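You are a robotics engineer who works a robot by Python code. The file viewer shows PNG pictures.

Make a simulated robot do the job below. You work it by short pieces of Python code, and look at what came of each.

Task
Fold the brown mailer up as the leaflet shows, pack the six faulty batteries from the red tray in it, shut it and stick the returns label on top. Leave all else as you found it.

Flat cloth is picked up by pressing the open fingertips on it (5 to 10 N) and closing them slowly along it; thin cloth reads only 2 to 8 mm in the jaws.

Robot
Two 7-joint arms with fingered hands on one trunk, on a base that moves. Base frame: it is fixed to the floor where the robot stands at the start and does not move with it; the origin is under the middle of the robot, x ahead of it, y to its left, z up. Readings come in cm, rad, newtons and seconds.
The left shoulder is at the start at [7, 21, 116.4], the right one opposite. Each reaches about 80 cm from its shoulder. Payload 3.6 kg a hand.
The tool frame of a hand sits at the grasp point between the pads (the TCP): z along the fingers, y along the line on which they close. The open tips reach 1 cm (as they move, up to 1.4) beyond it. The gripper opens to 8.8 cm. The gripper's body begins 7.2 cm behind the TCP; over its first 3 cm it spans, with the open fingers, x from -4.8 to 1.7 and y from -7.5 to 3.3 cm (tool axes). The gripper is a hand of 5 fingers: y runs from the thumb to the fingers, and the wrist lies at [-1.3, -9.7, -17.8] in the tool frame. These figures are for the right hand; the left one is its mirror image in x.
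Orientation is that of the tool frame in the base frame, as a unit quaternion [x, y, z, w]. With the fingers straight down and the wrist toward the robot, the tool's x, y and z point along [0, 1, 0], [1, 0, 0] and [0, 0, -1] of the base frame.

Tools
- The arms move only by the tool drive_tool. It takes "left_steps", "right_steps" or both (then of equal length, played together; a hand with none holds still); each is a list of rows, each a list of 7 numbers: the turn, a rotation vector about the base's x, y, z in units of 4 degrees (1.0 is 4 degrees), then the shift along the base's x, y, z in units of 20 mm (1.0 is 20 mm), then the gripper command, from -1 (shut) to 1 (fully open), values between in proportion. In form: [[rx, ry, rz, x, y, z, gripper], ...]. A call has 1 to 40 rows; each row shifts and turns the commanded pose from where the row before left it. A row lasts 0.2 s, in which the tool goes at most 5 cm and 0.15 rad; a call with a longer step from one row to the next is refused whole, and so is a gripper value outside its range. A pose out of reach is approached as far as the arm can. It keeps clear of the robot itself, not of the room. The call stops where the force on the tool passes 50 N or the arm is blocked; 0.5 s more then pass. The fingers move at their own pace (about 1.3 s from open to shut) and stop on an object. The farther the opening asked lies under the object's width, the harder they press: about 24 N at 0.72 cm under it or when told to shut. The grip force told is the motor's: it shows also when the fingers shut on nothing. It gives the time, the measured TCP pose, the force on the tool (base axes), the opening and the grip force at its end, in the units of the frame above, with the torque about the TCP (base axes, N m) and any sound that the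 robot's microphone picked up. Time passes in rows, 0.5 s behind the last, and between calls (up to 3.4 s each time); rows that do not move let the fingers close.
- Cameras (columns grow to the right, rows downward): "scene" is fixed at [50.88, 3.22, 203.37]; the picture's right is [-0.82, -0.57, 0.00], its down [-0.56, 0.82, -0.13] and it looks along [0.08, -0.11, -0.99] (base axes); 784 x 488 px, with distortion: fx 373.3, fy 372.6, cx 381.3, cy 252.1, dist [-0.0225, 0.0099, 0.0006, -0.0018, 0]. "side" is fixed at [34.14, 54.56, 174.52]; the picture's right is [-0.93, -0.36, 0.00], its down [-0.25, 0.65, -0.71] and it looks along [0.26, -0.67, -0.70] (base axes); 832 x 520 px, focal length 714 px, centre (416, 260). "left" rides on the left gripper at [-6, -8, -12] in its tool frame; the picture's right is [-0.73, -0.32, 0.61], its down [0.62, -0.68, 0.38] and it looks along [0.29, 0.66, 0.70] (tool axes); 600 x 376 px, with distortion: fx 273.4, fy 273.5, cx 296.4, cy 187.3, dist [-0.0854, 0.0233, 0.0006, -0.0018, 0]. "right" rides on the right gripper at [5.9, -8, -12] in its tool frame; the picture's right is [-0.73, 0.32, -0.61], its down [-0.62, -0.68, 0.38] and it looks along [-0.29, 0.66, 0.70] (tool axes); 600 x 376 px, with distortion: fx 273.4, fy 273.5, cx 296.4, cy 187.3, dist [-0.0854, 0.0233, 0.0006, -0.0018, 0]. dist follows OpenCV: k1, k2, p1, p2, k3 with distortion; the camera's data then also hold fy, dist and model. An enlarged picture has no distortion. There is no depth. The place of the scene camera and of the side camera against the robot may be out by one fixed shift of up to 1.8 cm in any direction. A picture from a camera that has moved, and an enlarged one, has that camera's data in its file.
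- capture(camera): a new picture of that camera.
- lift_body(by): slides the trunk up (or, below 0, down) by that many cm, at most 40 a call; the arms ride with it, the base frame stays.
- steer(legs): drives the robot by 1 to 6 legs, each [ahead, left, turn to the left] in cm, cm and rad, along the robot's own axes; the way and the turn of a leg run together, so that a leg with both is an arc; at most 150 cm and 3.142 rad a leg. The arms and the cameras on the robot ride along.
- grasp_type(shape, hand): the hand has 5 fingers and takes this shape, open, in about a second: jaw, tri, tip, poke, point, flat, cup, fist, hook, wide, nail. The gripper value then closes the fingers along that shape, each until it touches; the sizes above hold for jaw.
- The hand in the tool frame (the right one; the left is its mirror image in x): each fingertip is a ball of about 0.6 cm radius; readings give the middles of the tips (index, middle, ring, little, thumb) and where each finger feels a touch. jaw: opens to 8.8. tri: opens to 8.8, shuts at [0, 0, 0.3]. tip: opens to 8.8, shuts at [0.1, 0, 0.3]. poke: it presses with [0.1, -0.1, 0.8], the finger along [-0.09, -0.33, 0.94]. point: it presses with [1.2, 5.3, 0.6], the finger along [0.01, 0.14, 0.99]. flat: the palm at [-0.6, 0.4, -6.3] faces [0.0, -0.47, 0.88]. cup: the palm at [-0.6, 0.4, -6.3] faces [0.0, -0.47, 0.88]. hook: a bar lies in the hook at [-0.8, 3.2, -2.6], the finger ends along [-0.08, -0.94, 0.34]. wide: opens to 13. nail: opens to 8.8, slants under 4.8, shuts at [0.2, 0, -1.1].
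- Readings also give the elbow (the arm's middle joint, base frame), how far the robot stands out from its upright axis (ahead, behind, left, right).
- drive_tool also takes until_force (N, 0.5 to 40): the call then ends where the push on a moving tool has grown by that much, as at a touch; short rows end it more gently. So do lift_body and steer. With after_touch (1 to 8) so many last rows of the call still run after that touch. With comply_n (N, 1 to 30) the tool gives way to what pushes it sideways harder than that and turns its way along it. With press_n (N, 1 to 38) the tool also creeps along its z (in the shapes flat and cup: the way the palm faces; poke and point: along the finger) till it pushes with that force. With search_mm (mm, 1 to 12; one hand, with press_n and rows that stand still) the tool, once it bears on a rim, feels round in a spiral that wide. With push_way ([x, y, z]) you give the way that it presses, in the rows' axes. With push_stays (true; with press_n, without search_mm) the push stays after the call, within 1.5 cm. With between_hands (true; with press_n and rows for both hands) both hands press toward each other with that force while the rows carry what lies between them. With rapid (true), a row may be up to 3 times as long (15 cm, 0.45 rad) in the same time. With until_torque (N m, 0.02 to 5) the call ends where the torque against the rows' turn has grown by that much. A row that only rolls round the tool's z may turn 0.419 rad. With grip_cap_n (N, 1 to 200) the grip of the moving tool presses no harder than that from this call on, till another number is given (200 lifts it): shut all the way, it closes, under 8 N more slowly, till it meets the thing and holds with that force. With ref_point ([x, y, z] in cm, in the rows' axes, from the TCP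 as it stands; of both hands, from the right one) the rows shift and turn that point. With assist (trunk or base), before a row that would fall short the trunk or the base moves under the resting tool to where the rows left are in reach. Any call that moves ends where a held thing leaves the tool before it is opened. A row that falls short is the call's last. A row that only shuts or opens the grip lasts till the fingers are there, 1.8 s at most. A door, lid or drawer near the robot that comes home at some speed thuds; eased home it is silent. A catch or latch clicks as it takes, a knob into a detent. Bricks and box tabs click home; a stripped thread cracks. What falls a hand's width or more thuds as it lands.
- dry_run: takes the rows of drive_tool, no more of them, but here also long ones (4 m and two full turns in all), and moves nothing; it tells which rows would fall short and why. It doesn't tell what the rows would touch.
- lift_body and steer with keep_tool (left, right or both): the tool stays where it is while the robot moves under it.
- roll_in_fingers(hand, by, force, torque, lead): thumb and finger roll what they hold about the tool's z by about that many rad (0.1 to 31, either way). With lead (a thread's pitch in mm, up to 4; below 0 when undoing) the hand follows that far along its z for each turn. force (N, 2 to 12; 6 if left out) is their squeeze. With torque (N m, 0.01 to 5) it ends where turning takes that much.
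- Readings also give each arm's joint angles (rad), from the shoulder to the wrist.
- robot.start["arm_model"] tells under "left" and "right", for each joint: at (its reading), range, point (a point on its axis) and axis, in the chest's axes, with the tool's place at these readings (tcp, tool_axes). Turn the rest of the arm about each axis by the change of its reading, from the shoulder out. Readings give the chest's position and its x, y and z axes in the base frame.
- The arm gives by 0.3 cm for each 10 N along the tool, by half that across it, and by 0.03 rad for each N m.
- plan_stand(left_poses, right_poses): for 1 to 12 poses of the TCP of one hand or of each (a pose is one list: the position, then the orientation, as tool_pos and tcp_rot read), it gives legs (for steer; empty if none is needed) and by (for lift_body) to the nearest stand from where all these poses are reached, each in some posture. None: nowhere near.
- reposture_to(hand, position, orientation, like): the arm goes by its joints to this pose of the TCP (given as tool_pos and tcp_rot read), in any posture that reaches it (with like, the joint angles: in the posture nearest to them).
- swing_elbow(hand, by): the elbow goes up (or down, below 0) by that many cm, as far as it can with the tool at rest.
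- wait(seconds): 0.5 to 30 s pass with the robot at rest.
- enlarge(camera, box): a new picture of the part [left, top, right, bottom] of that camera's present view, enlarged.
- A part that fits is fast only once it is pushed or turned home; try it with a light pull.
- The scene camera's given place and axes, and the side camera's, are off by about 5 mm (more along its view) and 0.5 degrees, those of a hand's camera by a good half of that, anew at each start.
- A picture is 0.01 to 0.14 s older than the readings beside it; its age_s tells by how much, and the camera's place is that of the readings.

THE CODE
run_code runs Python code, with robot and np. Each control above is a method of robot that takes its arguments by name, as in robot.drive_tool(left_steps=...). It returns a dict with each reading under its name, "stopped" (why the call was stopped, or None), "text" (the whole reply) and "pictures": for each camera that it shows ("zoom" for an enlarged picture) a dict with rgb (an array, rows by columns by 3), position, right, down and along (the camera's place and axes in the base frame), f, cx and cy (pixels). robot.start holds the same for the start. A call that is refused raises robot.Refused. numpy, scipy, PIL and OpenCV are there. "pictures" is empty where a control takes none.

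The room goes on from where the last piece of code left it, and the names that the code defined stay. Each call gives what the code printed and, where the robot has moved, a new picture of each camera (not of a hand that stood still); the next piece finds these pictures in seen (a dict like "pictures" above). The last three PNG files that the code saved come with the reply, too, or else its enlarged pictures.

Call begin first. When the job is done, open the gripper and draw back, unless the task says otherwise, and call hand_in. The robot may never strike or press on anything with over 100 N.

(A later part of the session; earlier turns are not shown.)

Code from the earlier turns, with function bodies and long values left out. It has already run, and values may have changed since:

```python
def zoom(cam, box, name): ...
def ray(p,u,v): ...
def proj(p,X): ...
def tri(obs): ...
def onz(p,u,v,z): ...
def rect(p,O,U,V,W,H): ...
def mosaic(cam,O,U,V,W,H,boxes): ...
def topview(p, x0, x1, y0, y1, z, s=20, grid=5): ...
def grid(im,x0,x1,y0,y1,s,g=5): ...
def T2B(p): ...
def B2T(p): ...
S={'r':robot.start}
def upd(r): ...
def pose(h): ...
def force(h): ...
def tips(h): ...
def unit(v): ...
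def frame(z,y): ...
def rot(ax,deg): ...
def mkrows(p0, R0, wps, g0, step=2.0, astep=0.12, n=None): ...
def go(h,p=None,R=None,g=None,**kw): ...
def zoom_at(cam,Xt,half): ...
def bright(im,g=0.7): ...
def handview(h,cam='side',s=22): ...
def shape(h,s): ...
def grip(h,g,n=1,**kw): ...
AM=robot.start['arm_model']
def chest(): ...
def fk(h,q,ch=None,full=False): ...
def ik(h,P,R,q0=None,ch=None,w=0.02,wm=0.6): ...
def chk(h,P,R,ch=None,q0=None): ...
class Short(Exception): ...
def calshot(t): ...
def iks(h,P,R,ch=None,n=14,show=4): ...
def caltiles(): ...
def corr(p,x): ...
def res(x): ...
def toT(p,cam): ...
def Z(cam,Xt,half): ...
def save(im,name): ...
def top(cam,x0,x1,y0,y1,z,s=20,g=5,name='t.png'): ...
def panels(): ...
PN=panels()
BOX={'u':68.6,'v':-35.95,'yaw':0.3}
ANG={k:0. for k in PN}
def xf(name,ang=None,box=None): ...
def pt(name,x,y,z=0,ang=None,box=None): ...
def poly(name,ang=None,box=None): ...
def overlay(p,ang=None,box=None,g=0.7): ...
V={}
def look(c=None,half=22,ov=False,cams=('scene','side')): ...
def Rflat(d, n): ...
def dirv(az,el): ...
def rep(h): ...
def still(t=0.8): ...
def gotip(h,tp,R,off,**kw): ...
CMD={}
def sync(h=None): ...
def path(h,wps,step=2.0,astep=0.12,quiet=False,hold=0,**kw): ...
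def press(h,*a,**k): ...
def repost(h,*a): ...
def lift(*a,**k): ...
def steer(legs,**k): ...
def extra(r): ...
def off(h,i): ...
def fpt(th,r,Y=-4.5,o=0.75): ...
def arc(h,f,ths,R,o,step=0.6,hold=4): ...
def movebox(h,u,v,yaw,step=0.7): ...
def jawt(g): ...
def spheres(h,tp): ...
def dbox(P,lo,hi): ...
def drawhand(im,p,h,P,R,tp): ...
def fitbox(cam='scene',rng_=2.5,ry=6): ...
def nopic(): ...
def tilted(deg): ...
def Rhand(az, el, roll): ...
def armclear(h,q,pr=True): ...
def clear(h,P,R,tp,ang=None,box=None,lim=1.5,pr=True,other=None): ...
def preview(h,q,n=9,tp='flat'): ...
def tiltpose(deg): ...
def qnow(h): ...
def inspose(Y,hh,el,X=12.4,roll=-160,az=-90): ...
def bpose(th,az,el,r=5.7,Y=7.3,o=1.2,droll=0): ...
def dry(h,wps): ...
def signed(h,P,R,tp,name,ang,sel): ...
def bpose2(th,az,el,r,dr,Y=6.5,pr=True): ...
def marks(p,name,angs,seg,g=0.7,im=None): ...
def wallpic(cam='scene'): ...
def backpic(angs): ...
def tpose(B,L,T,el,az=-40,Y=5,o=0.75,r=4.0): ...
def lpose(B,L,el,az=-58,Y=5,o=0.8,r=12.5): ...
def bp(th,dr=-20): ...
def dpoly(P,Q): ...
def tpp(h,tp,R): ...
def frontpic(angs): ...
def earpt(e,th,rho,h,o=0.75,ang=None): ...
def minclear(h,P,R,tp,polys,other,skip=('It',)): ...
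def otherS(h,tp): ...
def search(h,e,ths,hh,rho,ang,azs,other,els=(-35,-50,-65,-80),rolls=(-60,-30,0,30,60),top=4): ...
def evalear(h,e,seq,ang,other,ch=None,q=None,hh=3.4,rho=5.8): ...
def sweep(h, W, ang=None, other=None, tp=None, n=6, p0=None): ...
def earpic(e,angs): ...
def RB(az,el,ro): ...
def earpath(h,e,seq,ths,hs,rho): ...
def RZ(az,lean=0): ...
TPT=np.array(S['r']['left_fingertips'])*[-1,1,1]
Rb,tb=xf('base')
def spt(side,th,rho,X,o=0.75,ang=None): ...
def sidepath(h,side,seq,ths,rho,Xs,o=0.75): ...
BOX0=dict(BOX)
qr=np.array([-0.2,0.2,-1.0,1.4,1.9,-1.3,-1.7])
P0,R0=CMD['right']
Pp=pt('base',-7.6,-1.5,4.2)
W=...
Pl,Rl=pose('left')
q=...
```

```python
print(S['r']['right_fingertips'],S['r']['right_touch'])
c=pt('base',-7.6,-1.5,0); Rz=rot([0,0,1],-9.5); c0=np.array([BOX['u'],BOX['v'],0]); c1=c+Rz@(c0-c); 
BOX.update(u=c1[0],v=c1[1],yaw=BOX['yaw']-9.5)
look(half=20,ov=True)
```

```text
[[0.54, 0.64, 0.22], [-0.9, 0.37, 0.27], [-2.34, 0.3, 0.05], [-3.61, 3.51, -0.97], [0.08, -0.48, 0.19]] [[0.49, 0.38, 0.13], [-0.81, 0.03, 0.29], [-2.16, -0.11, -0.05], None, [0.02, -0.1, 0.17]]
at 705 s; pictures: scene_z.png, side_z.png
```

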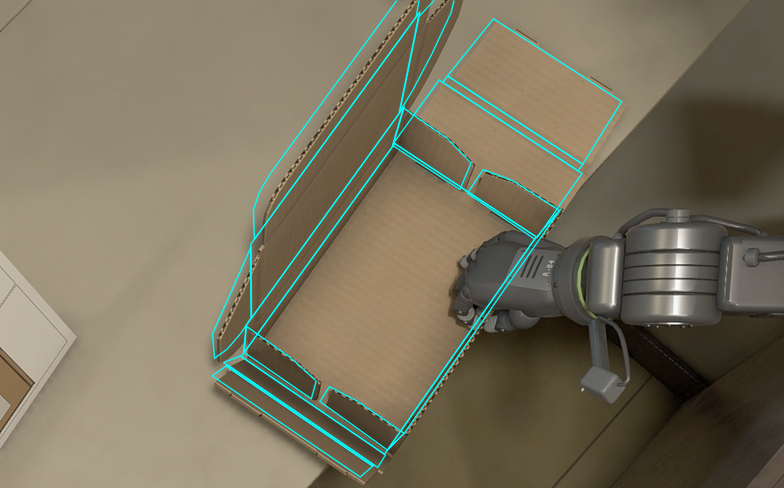

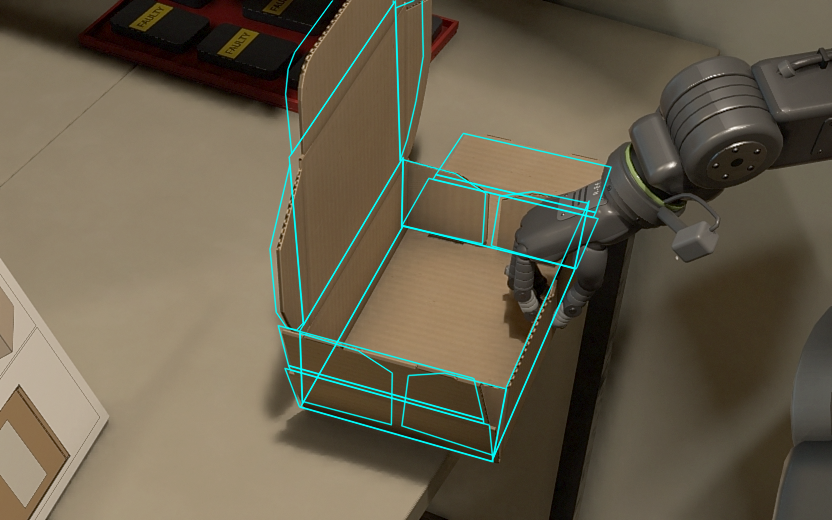

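```python
print(BOX)
p0,R0=CMD['right']; c0=np.array([BOX['u'],BOX['v'],0]); c1=np.array([60.8,-23,0]); Rz=rot([0,0,1],-9-BOX['yaw'])
Wf=(c1+Rz@(p0-c0),Rz@R0,None); q=chk('right',Wf[0],Wf[1]); dry('right',[Wf])
movebox('right',60.8,-23,-9,step=0.6)
look(half=24,ov=True)
```

```text
{'u': np.float64(61.62835359156954), 'v': np.float64(-33.98524420093561), 'yaw': np.float64(6.553976567351686)}
right err 0.00 minmarg 0.26 j6 q [ 1.37  0.36 -2.11  1.98  0.4  -1.15  1.79] elb [ 39. -50. 124.] wr [ 43. -25. 110.]
every row is in reach
right fingertips at the last pose, as now bent (base frame): [[49.9, -29.7, 91.1], [49.5, -31.1, 91.0], [49.2, -32.4, 91.3], [52.3, -34.1, 92.2], [48.7, -30.0, 91.1]]
R [ 52.59 -23.31  91.34] F [ 0.3 -0.2 -1.1]  mean [ 0.16 -0.21 -0.15]  touch IMRT gap 0.22 q [ 0.5  0.4 -1.2  2.   0.2 -1.4  1. ] elb [ 25. -48. 107.]
at 710 s; pictures: scene, right, side, scene_z.png, side_z.png
```

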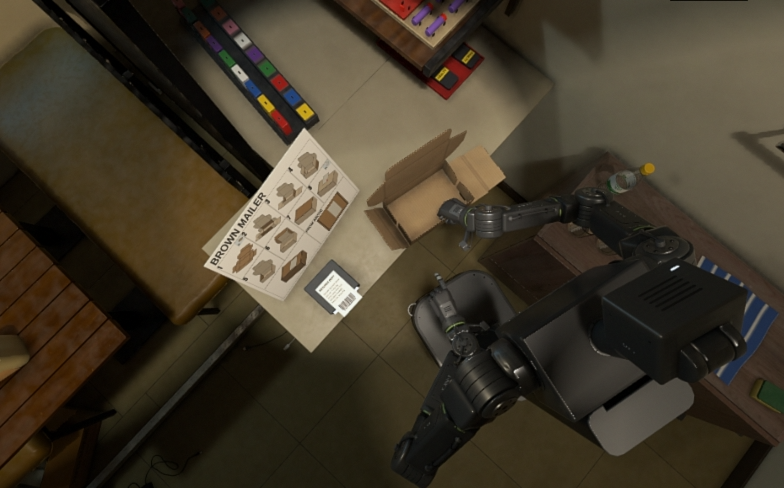

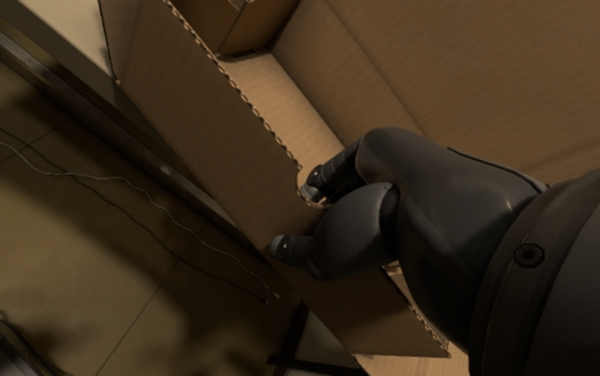

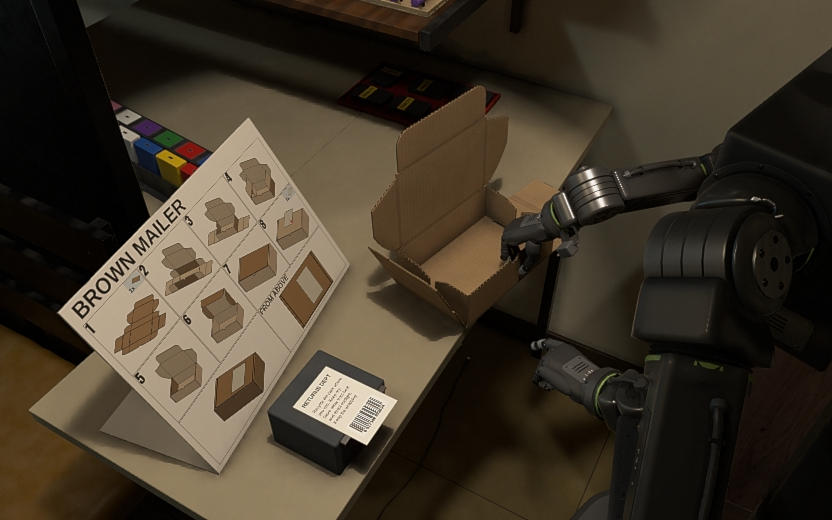

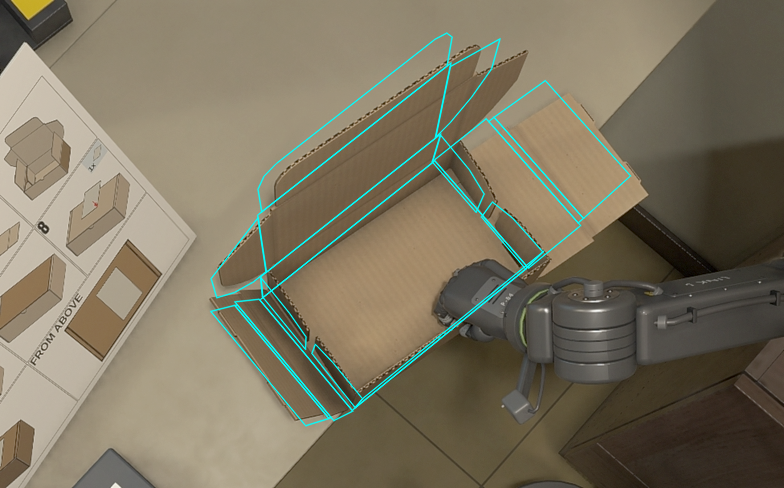

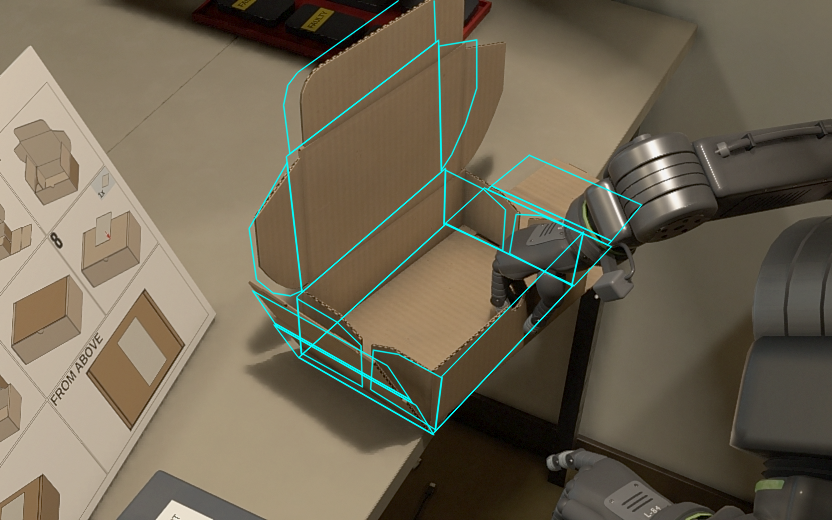

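```python
grip('right',-0.6,n=3); grip('right',0.0,n=4)
p0,R0=CMD['right']
path('right',[(p0+[0,0,3],R0,None),(p0+[0,-3,7],rot([0,0,1],8)@R0,None),(p0+[-3,-18,11],RZ(45),None)],step=1.5)
hd=S['r']['robot x, y, heading'][2]+0.132
d=np.array([2.0,10.0]); ah=d@[np.cos(hd),np.sin(hd)]; lf=d@[-np.sin(hd),np.cos(hd)]
steer([[float(ah),float(lf),0.0]])
rep('left'); rep('right')
BOX.update(u=60.4,v=-23.4,yaw=-12)
look(half=22,ov=True)
```

```text
R [ 49.61 -41.46 102.19] F [-0.2  0.2 -0.5]   gap 4.36 q [ 1.1  1.2 -1.4  2.1  1.3 -0.8  0. ] elb [ 18. -63. 125.]
chest [ 14.9  -1.6 131.3] [14.41, -3.39, -0.43]
L [41.89  4.53 90.92] F [ 0.2  0.2 -0.5]   gap 0.0 q [-0.6  0.8 -0.8  2.4 -1.1 -0.9  1.4] elb [ 23.  40. 112.]
R [ 51.52 -31.65 102.1 ] F [ 0.3 -0.1 -1.1]   gap 4.36 q [ 1.1  1.2 -1.4  2.1  1.3 -0.8  0. ] elb [ 20. -53. 125.]
at 721 s; pictures: scene, right, left, side, scene_z.png, side_z.png
```

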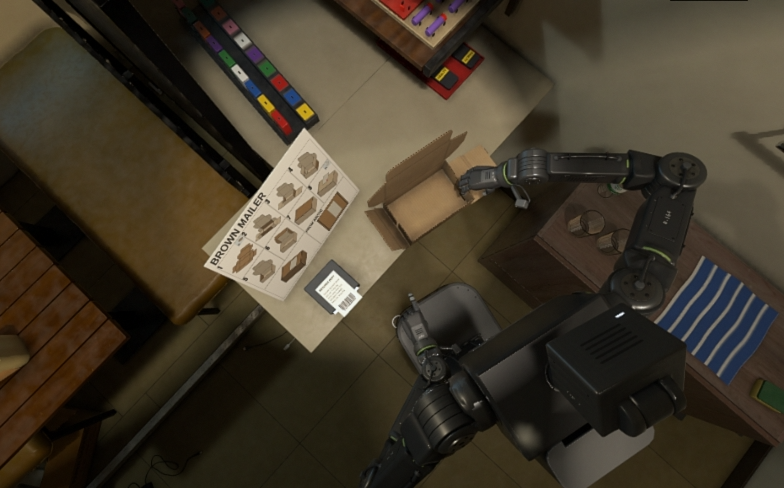

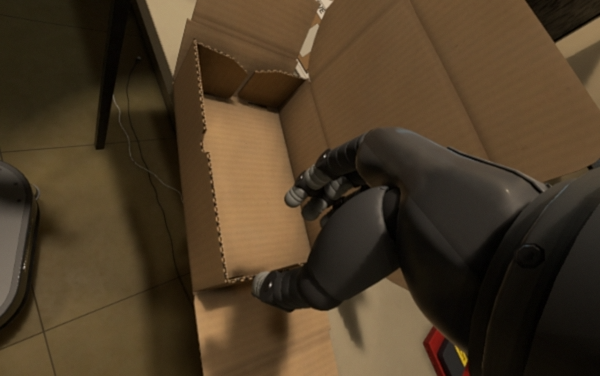

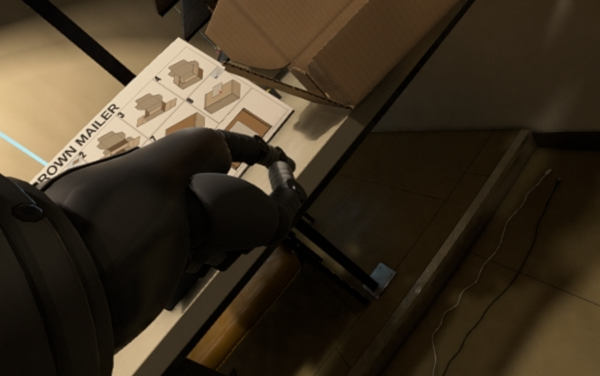

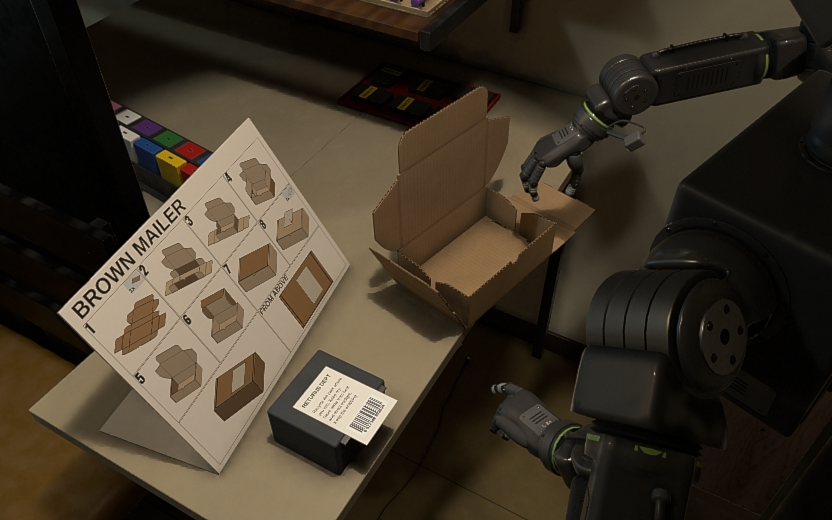

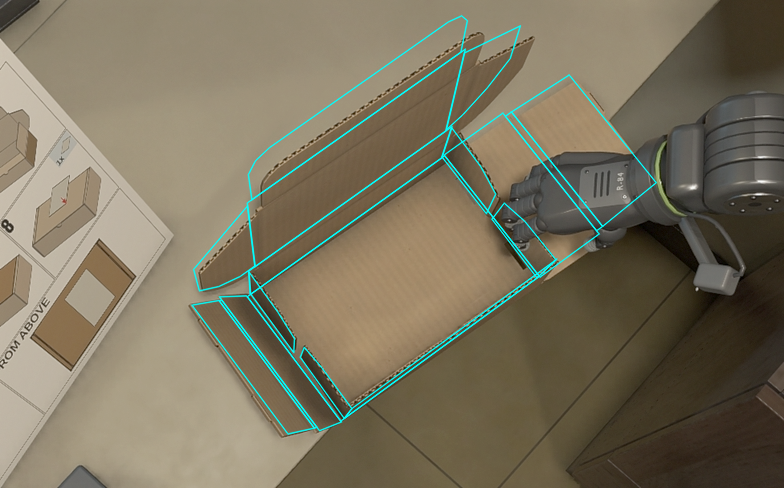

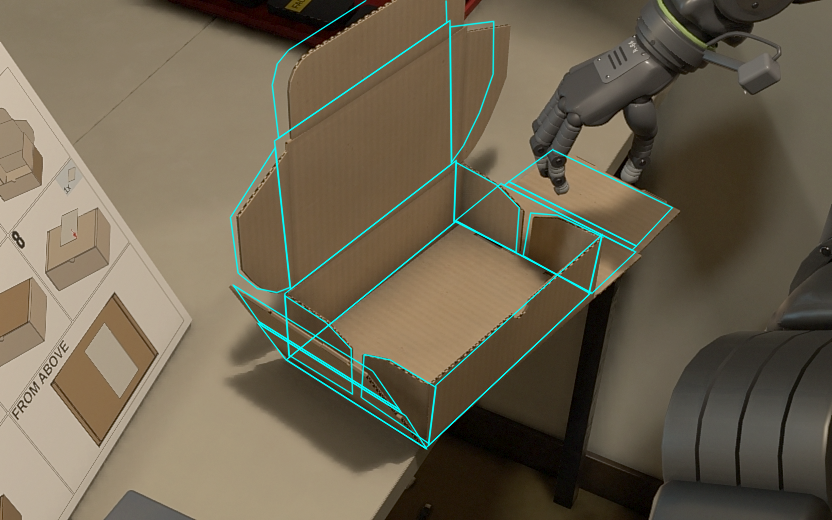

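```python
go('right',[50,-48,101],RZ(55,15),step=2)
ANG.update(B=90,L=-1.5,Dr=6,Dl=5,Sl=63); BOX.update(u=60.15,v=-23.5,yaw=-12.8)
look(half=21,ov=True)
save(bright(V['scene']['rgb']),'raw.png')
```

```text
R [ 50.01 -48.05 100.97] F [ 1.1 -0.1  1. ]   gap 4.36 q [ 0.9  1.4 -1.2  1.6  2.4 -0.8 -1.4] elb [ 14. -54. 126.]
at 724 s; pictures: scene, right, side, scene_z.png, side_z.png, raw.png
```

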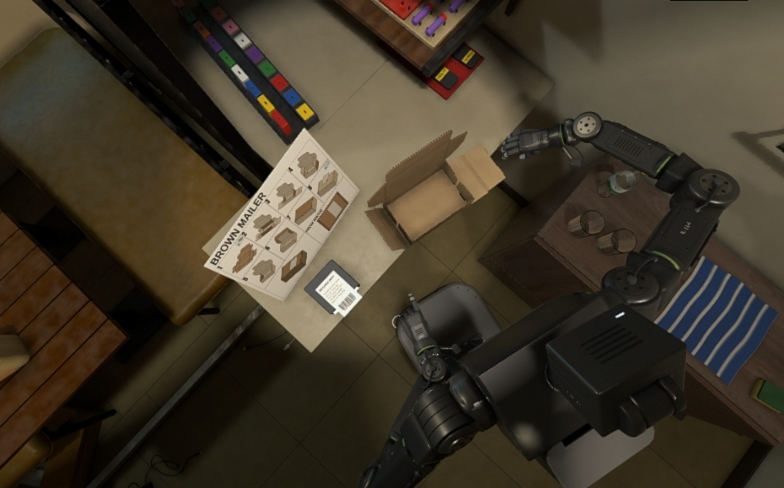

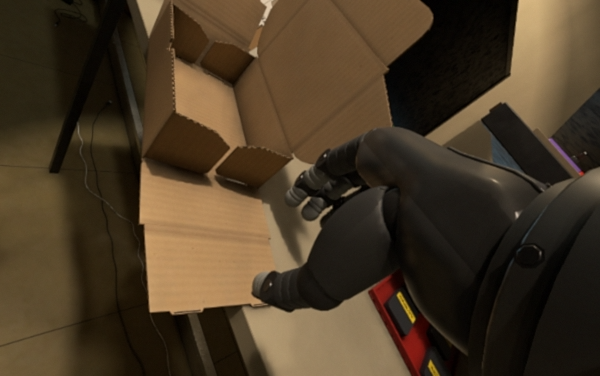

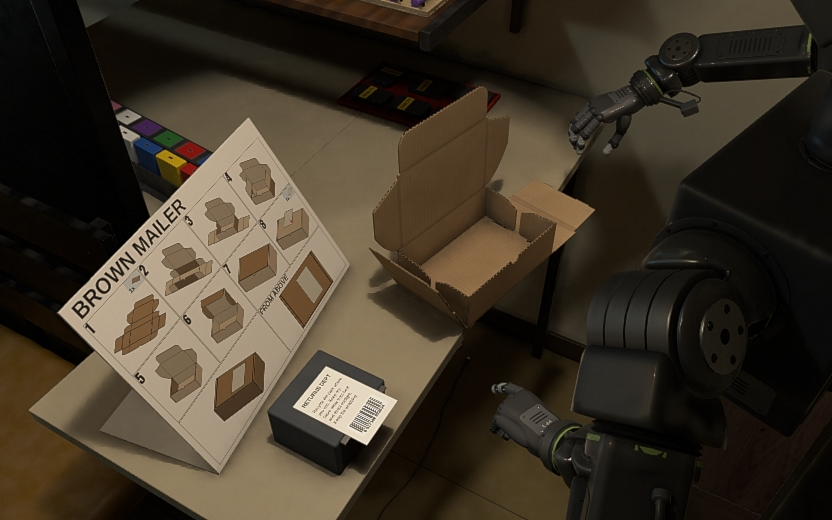

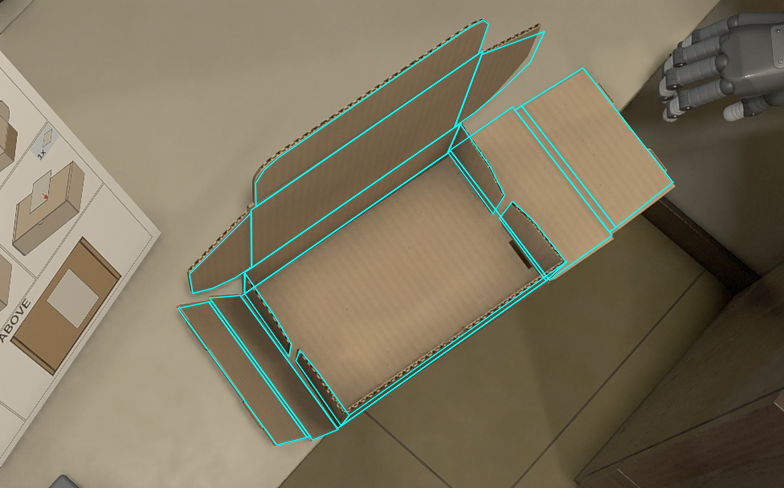

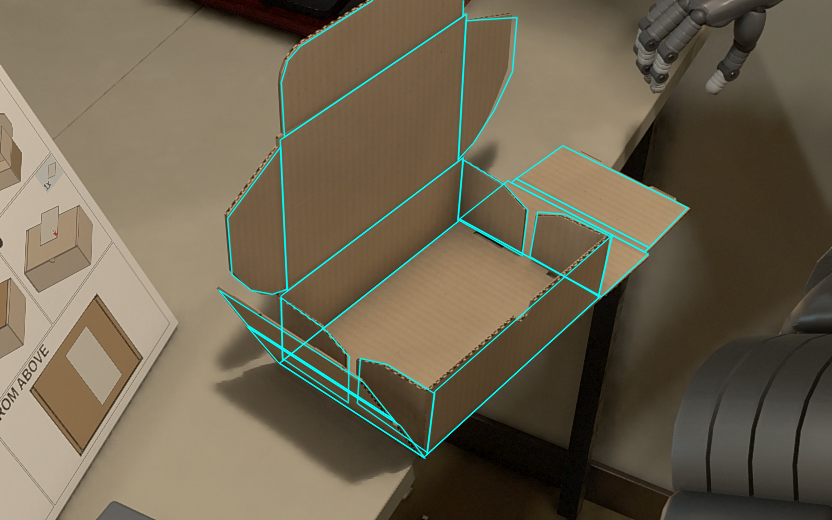

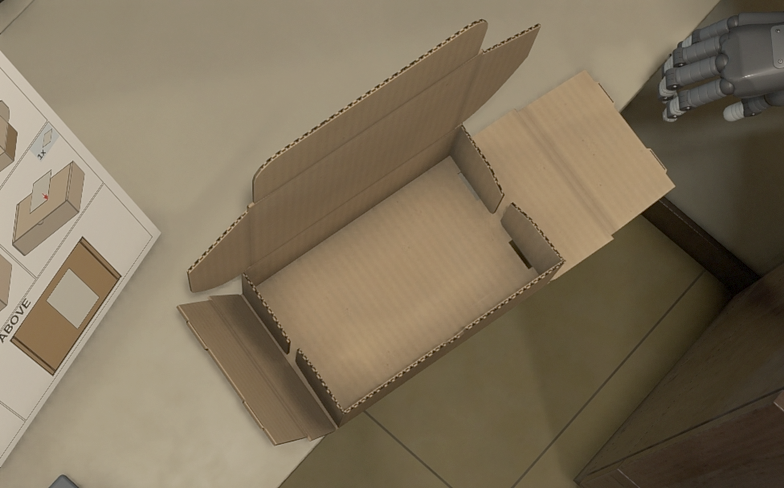

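```python
ANG.update(Dr=2,F=89.5,Dl=4,L=-2,Ber=92,Fer=90,Bel=91,Fel=90)
for s_,sg in (('Il',1),('Ir',-1)):
    PN[s_]=(PN[s_][0],PN[s_][1],PN[s_][2],[(-7.15,sg*19.85),(-7.0,sg*26.85),(7.0,sg*26.85),(7.15,sg*19.85)])
shape('left','jaw')
Rh=RZ(-35)
sync('left'); P0,R0=CMD['left']
W=[(np.array([44,-6,98]),Rhand(-32,-30,0),None),(pt('base',-7,6,14),RZ(-35,15),None),(pt('base',-0.3,5.3,10.5),Rh,None),(pt('base',-0.3,5.3,1.8),Rh,None)]
Pr,Rr=pose('right')
sweep('left',W,tp='jaw',other=(Pr,Rr,'jaw'))
q=qnow('left')
for w in W: q=chk('left',w[0],w[1],q0=q); armclear('left',q)
dry('left',W); nopic()
```

```text
seg 0 
 seg 1 
 seg 2 
 seg 3 base:0.8/Mt
left err 0.07 minmarg 0.00 j4 q [-0.55  0.15 -0.65  2.51 -0.48 -1.12  0.29] elb [ 15.  23. 104.] wr [ 33.   2. 113.]
    arm {}
left err 0.01 minmarg 0.08 j6 q [-0.03 -0.11 -0.5   2.21 -0.04 -1.33 -0.1 ] elb [ 28.  12. 101.] wr [ 46.  -5. 117.]
    arm {}
left err 0.01 minmarg 0.27 j6 q [ 1.06  0.43 -1.45  1.81  0.6  -1.15  0.91] elb [ 55.  19. 117.] wr [ 55. -10. 116.]
    arm {}
left err 0.00 minmarg 0.45 j6 q [ 0.92  0.39 -1.51  1.62  0.45 -0.97  0.92] elb [ 53.  18. 114.] wr [ 55. -10. 108.]
    arm {}
every row is in reach
left fingertips at the last pose, as now bent (base frame): [[60.4, -30.3, 89.6], [61.7, -29.5, 89.5], [62.8, -28.8, 89.8], [63.7, -27.8, 91.4], [55.2, -21.8, 89.7]]
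at 725 s; pictures: scene, left, side, n.png
```

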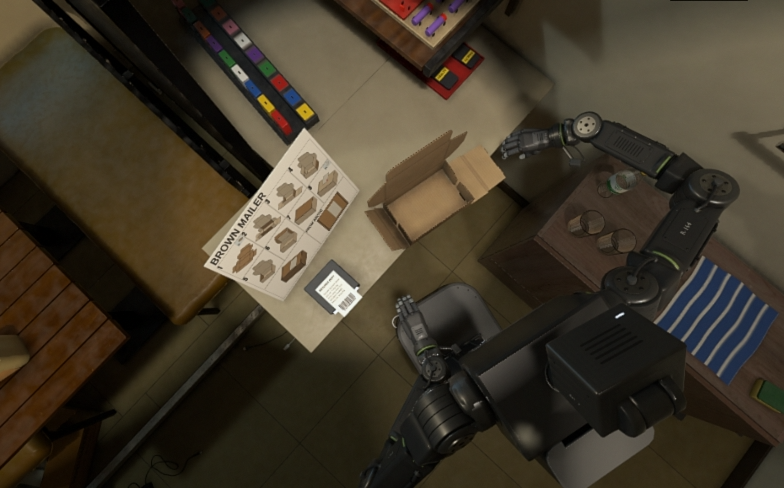

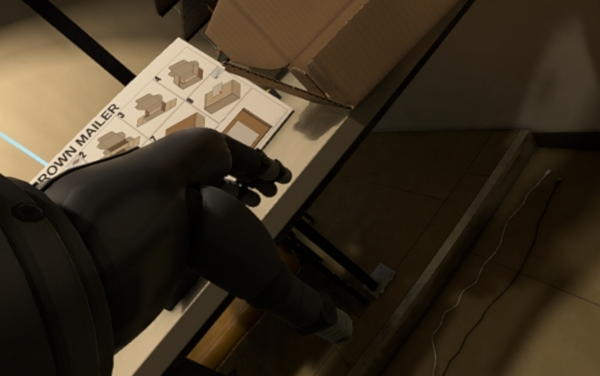

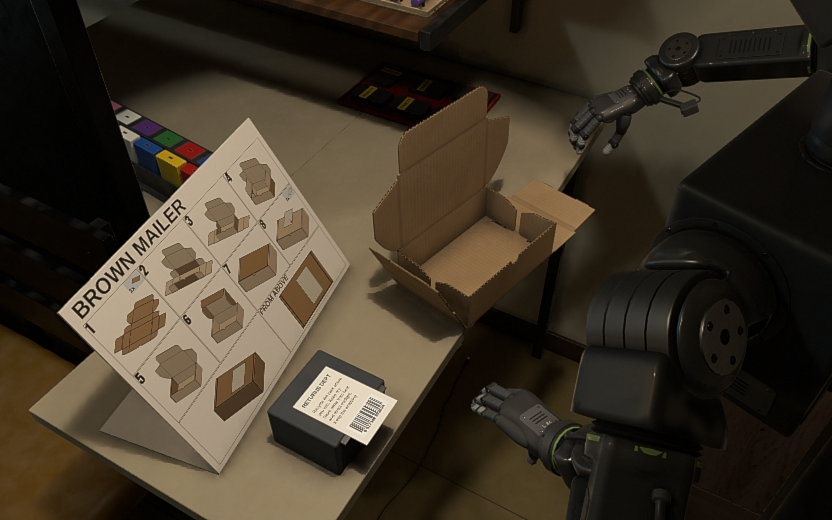

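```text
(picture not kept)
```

```python
W=[(np.array([45,-6,93]),Rhand(-30,-18,0),None),(np.array([48,-13,101]),Rhand(-36,-22,0),None),(pt('base',-6,5,13.5),RZ(-35,22),None),(pt('base',-0.3,5.3,10.5),Rh,None),(pt('base',-0.3,5.3,1.8),Rh,None)]
sweep('left',W,tp='jaw',other=(Pr,Rr,'jaw'))
q=qnow('left')
for w in W: q=chk('left',w[0],w[1],q0=q)
for w in W[:4]: path('left',[w],step=1.8)
path('left',W[4:],step=1.0,until_force=4)
go('left',pt('base',-0.3,5.3,0.6),step=0.3,until_force=3)
press('left',20,rows=8)
look(half=21,ov=True)
```

```text
seg 0 
 seg 1 
 seg 2 
 seg 3 
 seg 4 base:0.8/Mt
left err 0.00 minmarg 0.22 j4 q [-0.33  0.54 -0.94  2.29 -0.87 -0.98  1.06] elb [ 25.  32. 105.] wr [ 31.   3. 105.]
left err 0.00 minmarg 0.13 j4 q [-0.31  0.06 -0.73  2.39 -0.47 -1.12  0.28] elb [ 20.  19. 101.] wr [ 36.  -3. 114.]
left err 0.00 minmarg 0.29 j6 q [-0.04 -0.03 -0.54  2.18 -0.03 -1.13 -0.02] elb [ 28.  14. 101.] wr [ 46.  -5. 114.]
left err 0.00 minmarg 0.27 j6 q [ 1.07  0.43 -1.46  1.81  0.6  -1.14  0.92] elb [ 55.  19. 118.] wr [ 55. -10. 116.]
left err 0.00 minmarg 0.45 j6 q [ 0.93  0.39 -1.53  1.62  0.46 -0.96  0.93] elb [ 53.  18. 114.] wr [ 55. -10. 108.]
L [44.95 -5.79 93.01] F [ 0.1 -0.4  0.1]   gap 8.27 q [-0.3  0.5 -0.9  2.3 -0.9 -1.   1.1] elb [ 25.  32. 105.]
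L [ 47.85 -12.87 101.1 ] F [ 0.1  0.  -0.4]   gap 8.28 q [-0.1  0.3 -0.9  2.4 -0.5 -1.3  0.6] elb [ 28.  22. 101.]
L [ 55.43 -17.19 101.43] F [-0.4  0.7 -0.4]   gap 8.28 q [ 0.2  0.3 -0.8  2.2 -0.  -1.1  0.4] elb [ 37.  20. 102.]
L [ 60.93 -18.02  98.46] F [0.1 0.  0.8]   gap 8.28 q [ 0.6  0.2 -0.8  1.8  0.3 -1.4  0.4] elb [ 46.  17. 106.]
L [ 61.03 -17.96  89.8 ] F [0.8 0.8 0.9]   gap 8.28 q [ 0.5  0.3 -1.   1.6  0.3 -1.1  0.5] elb [ 44.  17. 106.]
STOPPED: stopped in row 4 (left hand): the force on the tool changed by as much as was asked; the commanded pose now li
L [ 60.98 -18.31  89.38] F [0.2 0.8 0.7]   touch M gap 8.3 q [ 0.5  0.3 -1.   1.6  0.3 -1.1  0.5] elb [ 45.  17. 106.]
L [ 60.85 -18.25  89.02] F [-1.6  2.4 20.4]  mean [-1.16  1.54 15.58]  touch MT gap 8.68 q [ 0.5  0.3 -1.   1.6  0.2 -1.1  0.5] elb [ 44.  18. 105.]
at 740 s; pictures: scene, left, side, scene_z.png, side_z.png
```

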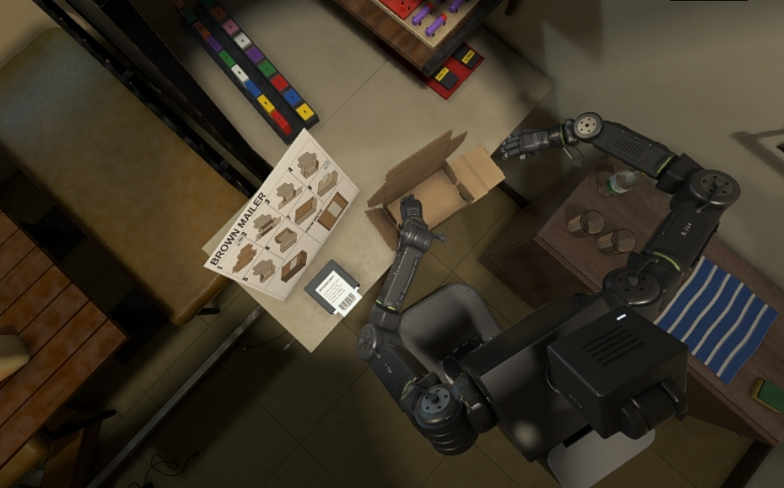

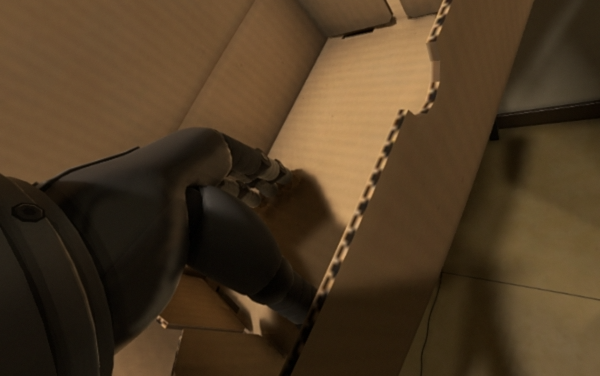

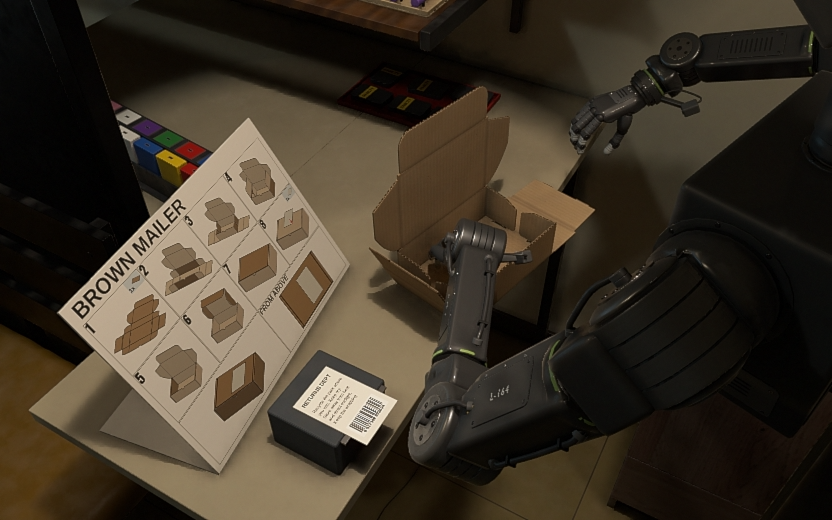

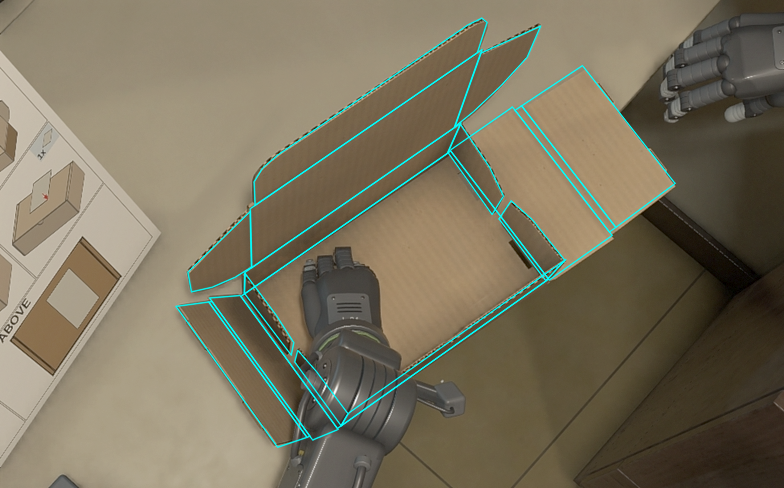

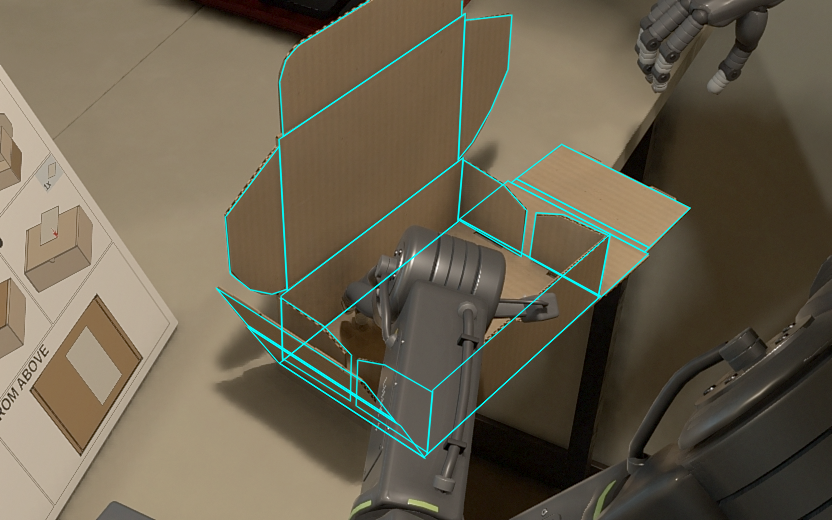

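```python
shape('right','point')
Pl,Rl=pose('left'); OTH=(Pl,Rl,'jaw')
Rn2=RB(42,-42,5)
WN=[tpp('right',pt('base',3.5,-15.8,15),Rn2),tpp('right',pt('base',9.0,-15.8,15),Rn2),tpp('right',pt('base',3.5,-17,14),Rn2)]
SEQSR=[(t,-a,e,-r) for t,a,e,r in [(0,-38,6,25),(30,-40,-2,12),(60,-44,-12,-5),(92,-48,-20,-15)]]
Rs=RB(*SEQSR[0][1:])
WA=[tpp('right',pt('base',-2,-18,8),RB(45,-36,5)),tpp('right',pt('base',-8,-20,4.5),RB(44,-20,-5)),tpp('right',pt('base',-10.5,-19,2),RB(40,-3,-20)),tpp('right',pt('base',-10,-18.5,-2.3),Rs),tpp('right',pt('base',-5.6,-16.9,-2.3),Rs)]
sweep('right',WN+WA,other=OTH)
q=qnow('right')
for w in WN+WA: q=chk('right',w[0],w[1],q0=q); armclear('right',q)
ths=(0,15,30,45,60,75,92)
WS=sidepath('right','r',SEQSR,ths,5.0,np.linspace(-5.5,-4.8,7))
for t,w in zip(ths,WS):
    q=chk('right',w[0],w[1],q0=q); a=dict(ANG); a['Sr']=t; clear('right',w[0],w[1],TPT,a,other=OTH,lim=1.0); armclear('right',q)
dry('right',WN+WA+WS); nopic()
```

```text
seg 0 
 seg 1 Dr:-0.5/I
 seg 2 Dr:-0.5/I
 seg 3 
 seg 4 
 seg 5 
 seg 6 
 seg 7 Sr:0.1/I Pr:0.8/I Ir:-0.2/L
right err 0.00 minmarg 0.64 j6 q [ 1.09  1.2  -1.32  1.73  1.64 -0.77 -0.33] elb [ 19. -53. 126.] wr [ 48. -50. 120.]
    arm {}
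right err 0.00 minmarg 0.58 j6 q [ 1.13  1.03 -1.3   1.48  1.69 -0.84 -0.43] elb [ 24. -52. 124.] wr [ 53. -51. 120.]
    arm {}
right err 0.00 minmarg 0.66 j6 q [ 1.07  1.2  -1.32  1.69  1.68 -0.75 -0.39] elb [ 19. -53. 125.] wr [ 47. -51. 119.]
    arm {}
right err 0.00 minmarg 0.79 j4 q [ 0.8   1.3  -1.3   1.72  1.95 -0.49 -0.81] elb [ 15. -54. 124.] wr [ 41. -52. 111.]
    arm {}
right err 0.00 minmarg 0.41 j5 q [-0.26  1.16 -0.31  1.66  2.46 -0.52 -1.78] elb [  7. -50. 118.] wr [ 31. -54. 103.]
    arm {}
right err 0.00 minmarg 0.33 j5 q [-0.42  0.74 -0.01  1.51  2.53 -0.76 -2.39] elb [  3. -41. 109.] wr [ 26. -51.  94.]
    arm {'glass': 0.1}
right err 0.00 minmarg 0.30 j5 q [-0.25  0.52  0.01  1.16  2.56 -1.02 -2.69] elb [  7. -37. 105.] wr [ 26. -50.  87.]
    arm {'glass': -4.8}
right err 0.00 minmarg 0.34 j7 q [-0.13  0.49 -0.05  1.1   2.52 -0.97 -2.66] elb [ 11. -37. 104.] wr [ 30. -50.  87.]
    arm {'glass': -2.6}
right err 0.00 minmarg 0.34 j5 q [-0.16  0.52 -0.05  1.19  2.53 -0.92 -2.62] elb [  9. -37. 104.] wr [ 30. -50.  88.]
    Sr:-0.6/I Pr:0.8/M Ir:-0.4/R
    arm {'glass': -1.9}
right err 0.00 minmarg 0.34 j5 q [-0.19  0.62 -0.11  1.3   2.52 -0.82 -2.43] elb [  8. -40. 106.] wr [ 31. -50.  91.]
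    Sr:-0.6/I Pr:0.3/I Ir:-0.2/L
    arm {'glass': 0.1}
right err 0.00 minmarg 0.35 j5 q [-0.2   0.72 -0.18  1.41  2.52 -0.72 -2.23] elb [  8. -42. 108.] wr [ 32. -51.  94.]
    Sr:-0.5/I Pr:-0.2/I Ir:-0.0/I
    arm {'glass': 2.4}
right err 0.00 minmarg 0.35 j5 q [-0.17  0.86 -0.29  1.5   2.51 -0.63 -1.98] elb [  8. -45. 110.] wr [ 33. -51.  96.]
    Sr:-0.5/I Pr:-0.7/I Ir:-0.9/I
    arm {}
right err 0.00 minmarg 0.37 j5 q [-0.09  0.98 -0.43  1.57  2.49 -0.55 -1.73] elb [  9. -48. 113.] wr [ 34. -51.  99.]
    Sr:0.0/It Pr:0.1/I Ir:-0.0/I
    arm {}
right err 0.00 minmarg 0.42 j5 q [ 0.    1.06 -0.56  1.62  2.44 -0.5  -1.54] elb [ 10. -49. 115.] wr [ 36. -50. 101.]
    Sr:0.0/It Pr:0.7/I Ir:0.9/I
    arm {}
right err 0.00 minmarg 0.53 j5 q [ 0.14  1.12 -0.72  1.67  2.33 -0.47 -1.29] elb [ 12. -50. 117.] wr [ 37. -49. 103.]
    Fer:0.2/It Sr:0.0/It
    arm {}
every row is in reach
right fingertips at the last pose, as now bent (base frame): [[47.9, -41.3, 93.2], [42.0, -46.2, 94.5], [42.2, -47.4, 94.1], [42.5, -48.6, 94.2], [44.8, -42.3, 94.3]]
at 742 s; pictures: scene, right, side, n.png
```

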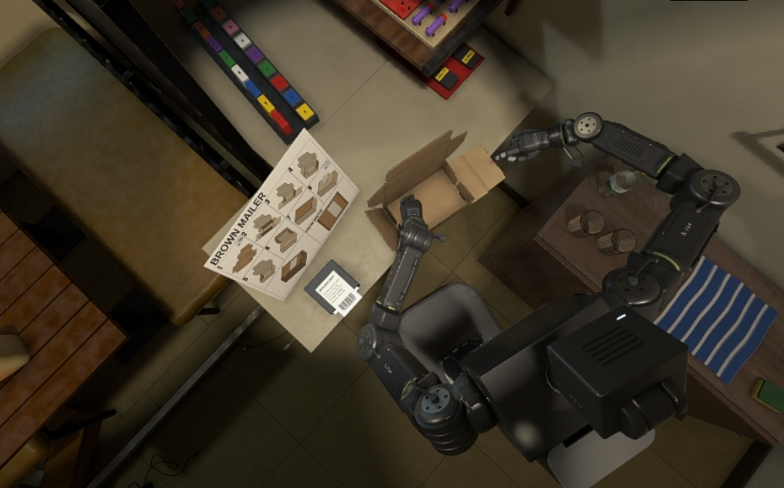

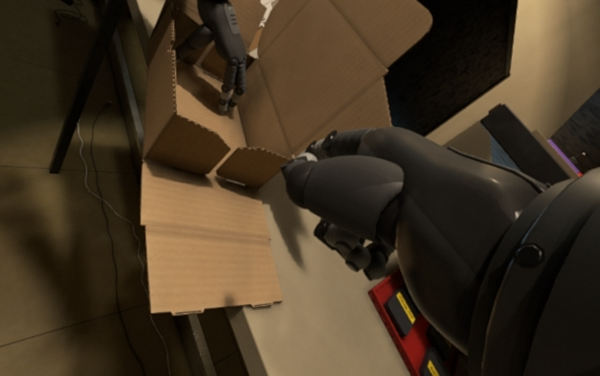

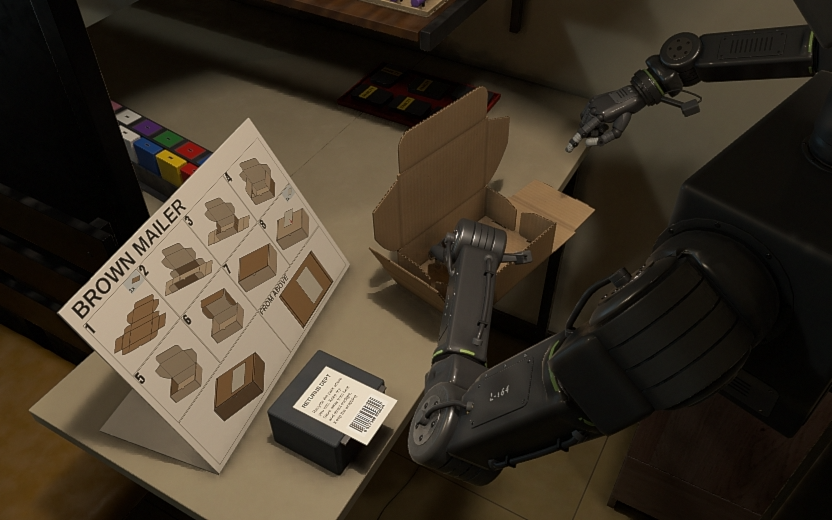

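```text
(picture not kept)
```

```python
def roomclear(h,P,R,tp,q):
    nm,Q,r=spheres(h,tp); Q=np.asarray(P)+Q@R.T
    pts=fk(h,q,None,True)[2]; el,wr=pts[3],pts[5]
    Q=np.vstack([Q,[el+(wr-el)*s for s in np.linspace(0,1,9)]]); r=np.r_[r,6.3,5.5,[4.8]*7]
    def cyl(c,rad,zt):
        dh=np.maximum(0,np.hypot(Q[:,0]-c[0],Q[:,1]-c[1])-rad); dz=np.maximum(0,Q[:,2]-zt); return (np.hypot(dh,dz)-r).min()
    o={'g1':cyl((17.5,-54.5),4.2,90),'g2':cyl((7,-56),4.2,90),'bot':cyl((17.5,-73),4,101),'cab':(dbox(Q,[-40,-85,0],[27,-40.5,78.5])-r).min()}
    print('    room',{k:round(float(v),1) for k,v in o.items() if v<9})
SEQSR=[(0,14,4,-22),(30,20,-4,-12),(60,32,-14,3),(92,44,-22,12)]
Rs=RB(*SEQSR[0][1:])
WA=[tpp('right',pt('base',-2,-18,8),RB(36,-36,5)),tpp('right',pt('base',-7,-18,4.5),RB(24,-22,-5)),tpp('right',pt('base',-10,-17.5,2),RB(14,-6,-18)),tpp('right',pt('base',-9.8,-17.2,-2.3),Rs),tpp('right',pt('base',-5.6,-16.9,-2.3),Rs)]
sweep('right',WA,other=OTH,p0=WN[-1])
q=qnow('right')
for w in WN+WA: q=chk('right',w[0],w[1],q0=q); roomclear('right',w[0],w[1],TPT,q)
WS=sidepath('right','r',SEQSR,ths,5.0,np.linspace(-5.5,-4.8,7))
for t,w in zip(ths,WS):
    q=chk('right',w[0],w[1],q0=q); a=dict(ANG); a['Sr']=t; clear('right',w[0],w[1],TPT,a,other=OTH,lim=1.0); roomclear('right',w[0],w[1],TPT,q)
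dry('right',WN+WA+WS); nopic()
```

```text
seg 0 
 seg 1 
 seg 2 
 seg 3 
 seg 4 Sr:0.2/I
right err 0.00 minmarg 0.64 j6 q [ 1.09  1.2  -1.32  1.73  1.64 -0.77 -0.33] elb [ 19. -53. 126.] wr [ 48. -50. 120.]
    room {}
right err 0.00 minmarg 0.58 j6 q [ 1.13  1.03 -1.3   1.48  1.69 -0.84 -0.43] elb [ 24. -52. 124.] wr [ 53. -51. 120.]
    room {}
right err 0.00 minmarg 0.66 j6 q [ 1.07  1.2  -1.32  1.69  1.68 -0.75 -0.39] elb [ 19. -53. 125.] wr [ 47. -51. 119.]
    room {}
right err 0.00 minmarg 0.68 j4 q [ 0.86  1.35 -1.42  1.84  1.62 -0.35 -0.36] elb [ 14. -54. 125.] wr [ 39. -50. 111.]
    room {}
right err 0.00 minmarg 0.56 j4 q [ 0.67  1.4  -1.61  1.95  1.95  0.34 -0.88] elb [ 11. -53. 125.] wr [ 30. -46. 104.]
    room {}
right err 0.00 minmarg 0.47 j6 q [ 0.44  1.24 -1.67  1.86  1.74  0.95 -0.97] elb [ 12. -52. 120.] wr [ 24. -40.  96.]
    room {'g1': 7.8}
right err 0.00 minmarg 0.30 j6 q [ 0.25  1.01 -1.52  1.5   1.48  1.11 -0.83] elb [ 13. -48. 113.] wr [ 24. -40.  87.]
    room {'g1': 4.7, 'cab': 4.1}
right err 0.00 minmarg 0.38 j6 q [ 0.32  0.96 -1.5   1.44  1.5   1.03 -0.81] elb [ 15. -48. 112.] wr [ 28. -41.  87.]
    room {'g1': 5.6, 'cab': 4.1}
right err 0.00 minmarg 0.40 j6 q [ 0.33  1.01 -1.49  1.52  1.53  1.01 -0.85] elb [ 14. -49. 114.] wr [ 28. -41.  89.]
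    Sr:-0.7/I
    room {'g1': 6.0, 'cab': 5.7}
right err 0.00 minmarg 0.53 j6 q [ 0.37  1.09 -1.5   1.61  1.53  0.89 -0.77] elb [ 14. -50. 116.] wr [ 28. -42.  92.]
    Sr:-0.7/I
    room {'g1': 6.5, 'cab': 8.5}
right err 0.00 minmarg 0.66 j6 q [ 0.42  1.17 -1.51  1.69  1.54  0.75 -0.68] elb [ 13. -51. 118.] wr [ 29. -43.  94.]
    Sr:-0.6/I Pr:0.4/I Ir:0.9/I
    room {'g1': 7.4}
right err 0.00 minmarg 0.78 j4 q [ 0.51  1.23 -1.53  1.74  1.43  0.57 -0.45] elb [ 13. -52. 120.] wr [ 30. -45.  97.]
    Sr:-0.6/I Pr:-0.4/I Ir:-0.3/I
    room {'g1': 8.9}
right err 0.00 minmarg 0.75 j4 q [ 0.65  1.27 -1.6   1.76  1.24  0.4  -0.13] elb [ 14. -53. 122.] wr [ 32. -47. 100.]
    Sr:-0.2/I Pr:-0.3/I Ir:-0.5/I
    room {}
right err 0.00 minmarg 0.75 j4 q [ 0.86  1.27 -1.76  1.77  0.99  0.31  0.21] elb [ 15. -53. 123.] wr [ 34. -47. 102.]
    Sr:0.0/It Pr:0.5/I Ir:0.6/I
    room {}
right err 0.00 minmarg 0.49 j3 q [ 1.18  1.23 -2.07  1.76  0.71  0.29  0.6 ] elb [ 18. -54. 125.] wr [ 37. -48. 104.]
    Fer:0.2/It Sr:0.0/It
    room {}
every row is in reach
right fingertips at the last pose, as now bent (base frame): [[47.9, -41.3, 93.2], [41.8, -45.8, 94.8], [41.9, -47.1, 94.5], [42.1, -48.2, 94.7], [44.8, -42.1, 94.4]]
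at 742 s; pictures: scene, side, n.png
```

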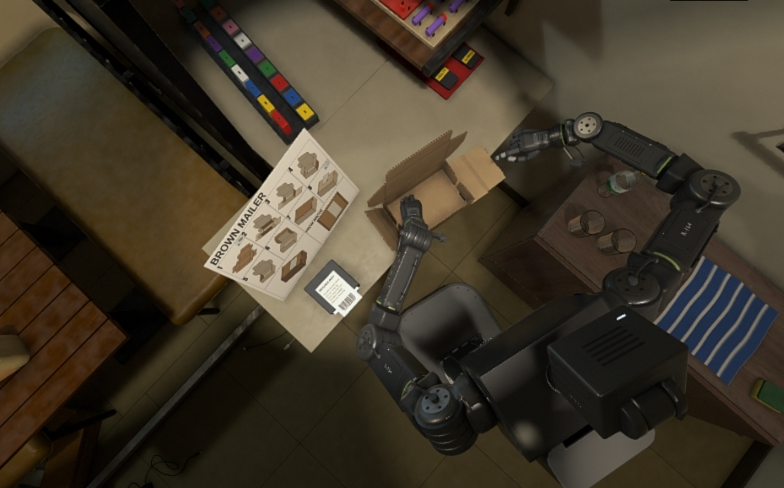

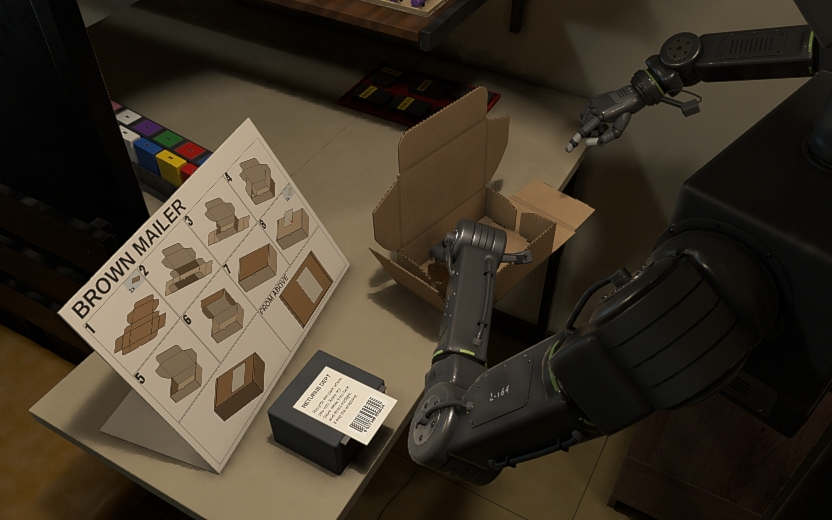

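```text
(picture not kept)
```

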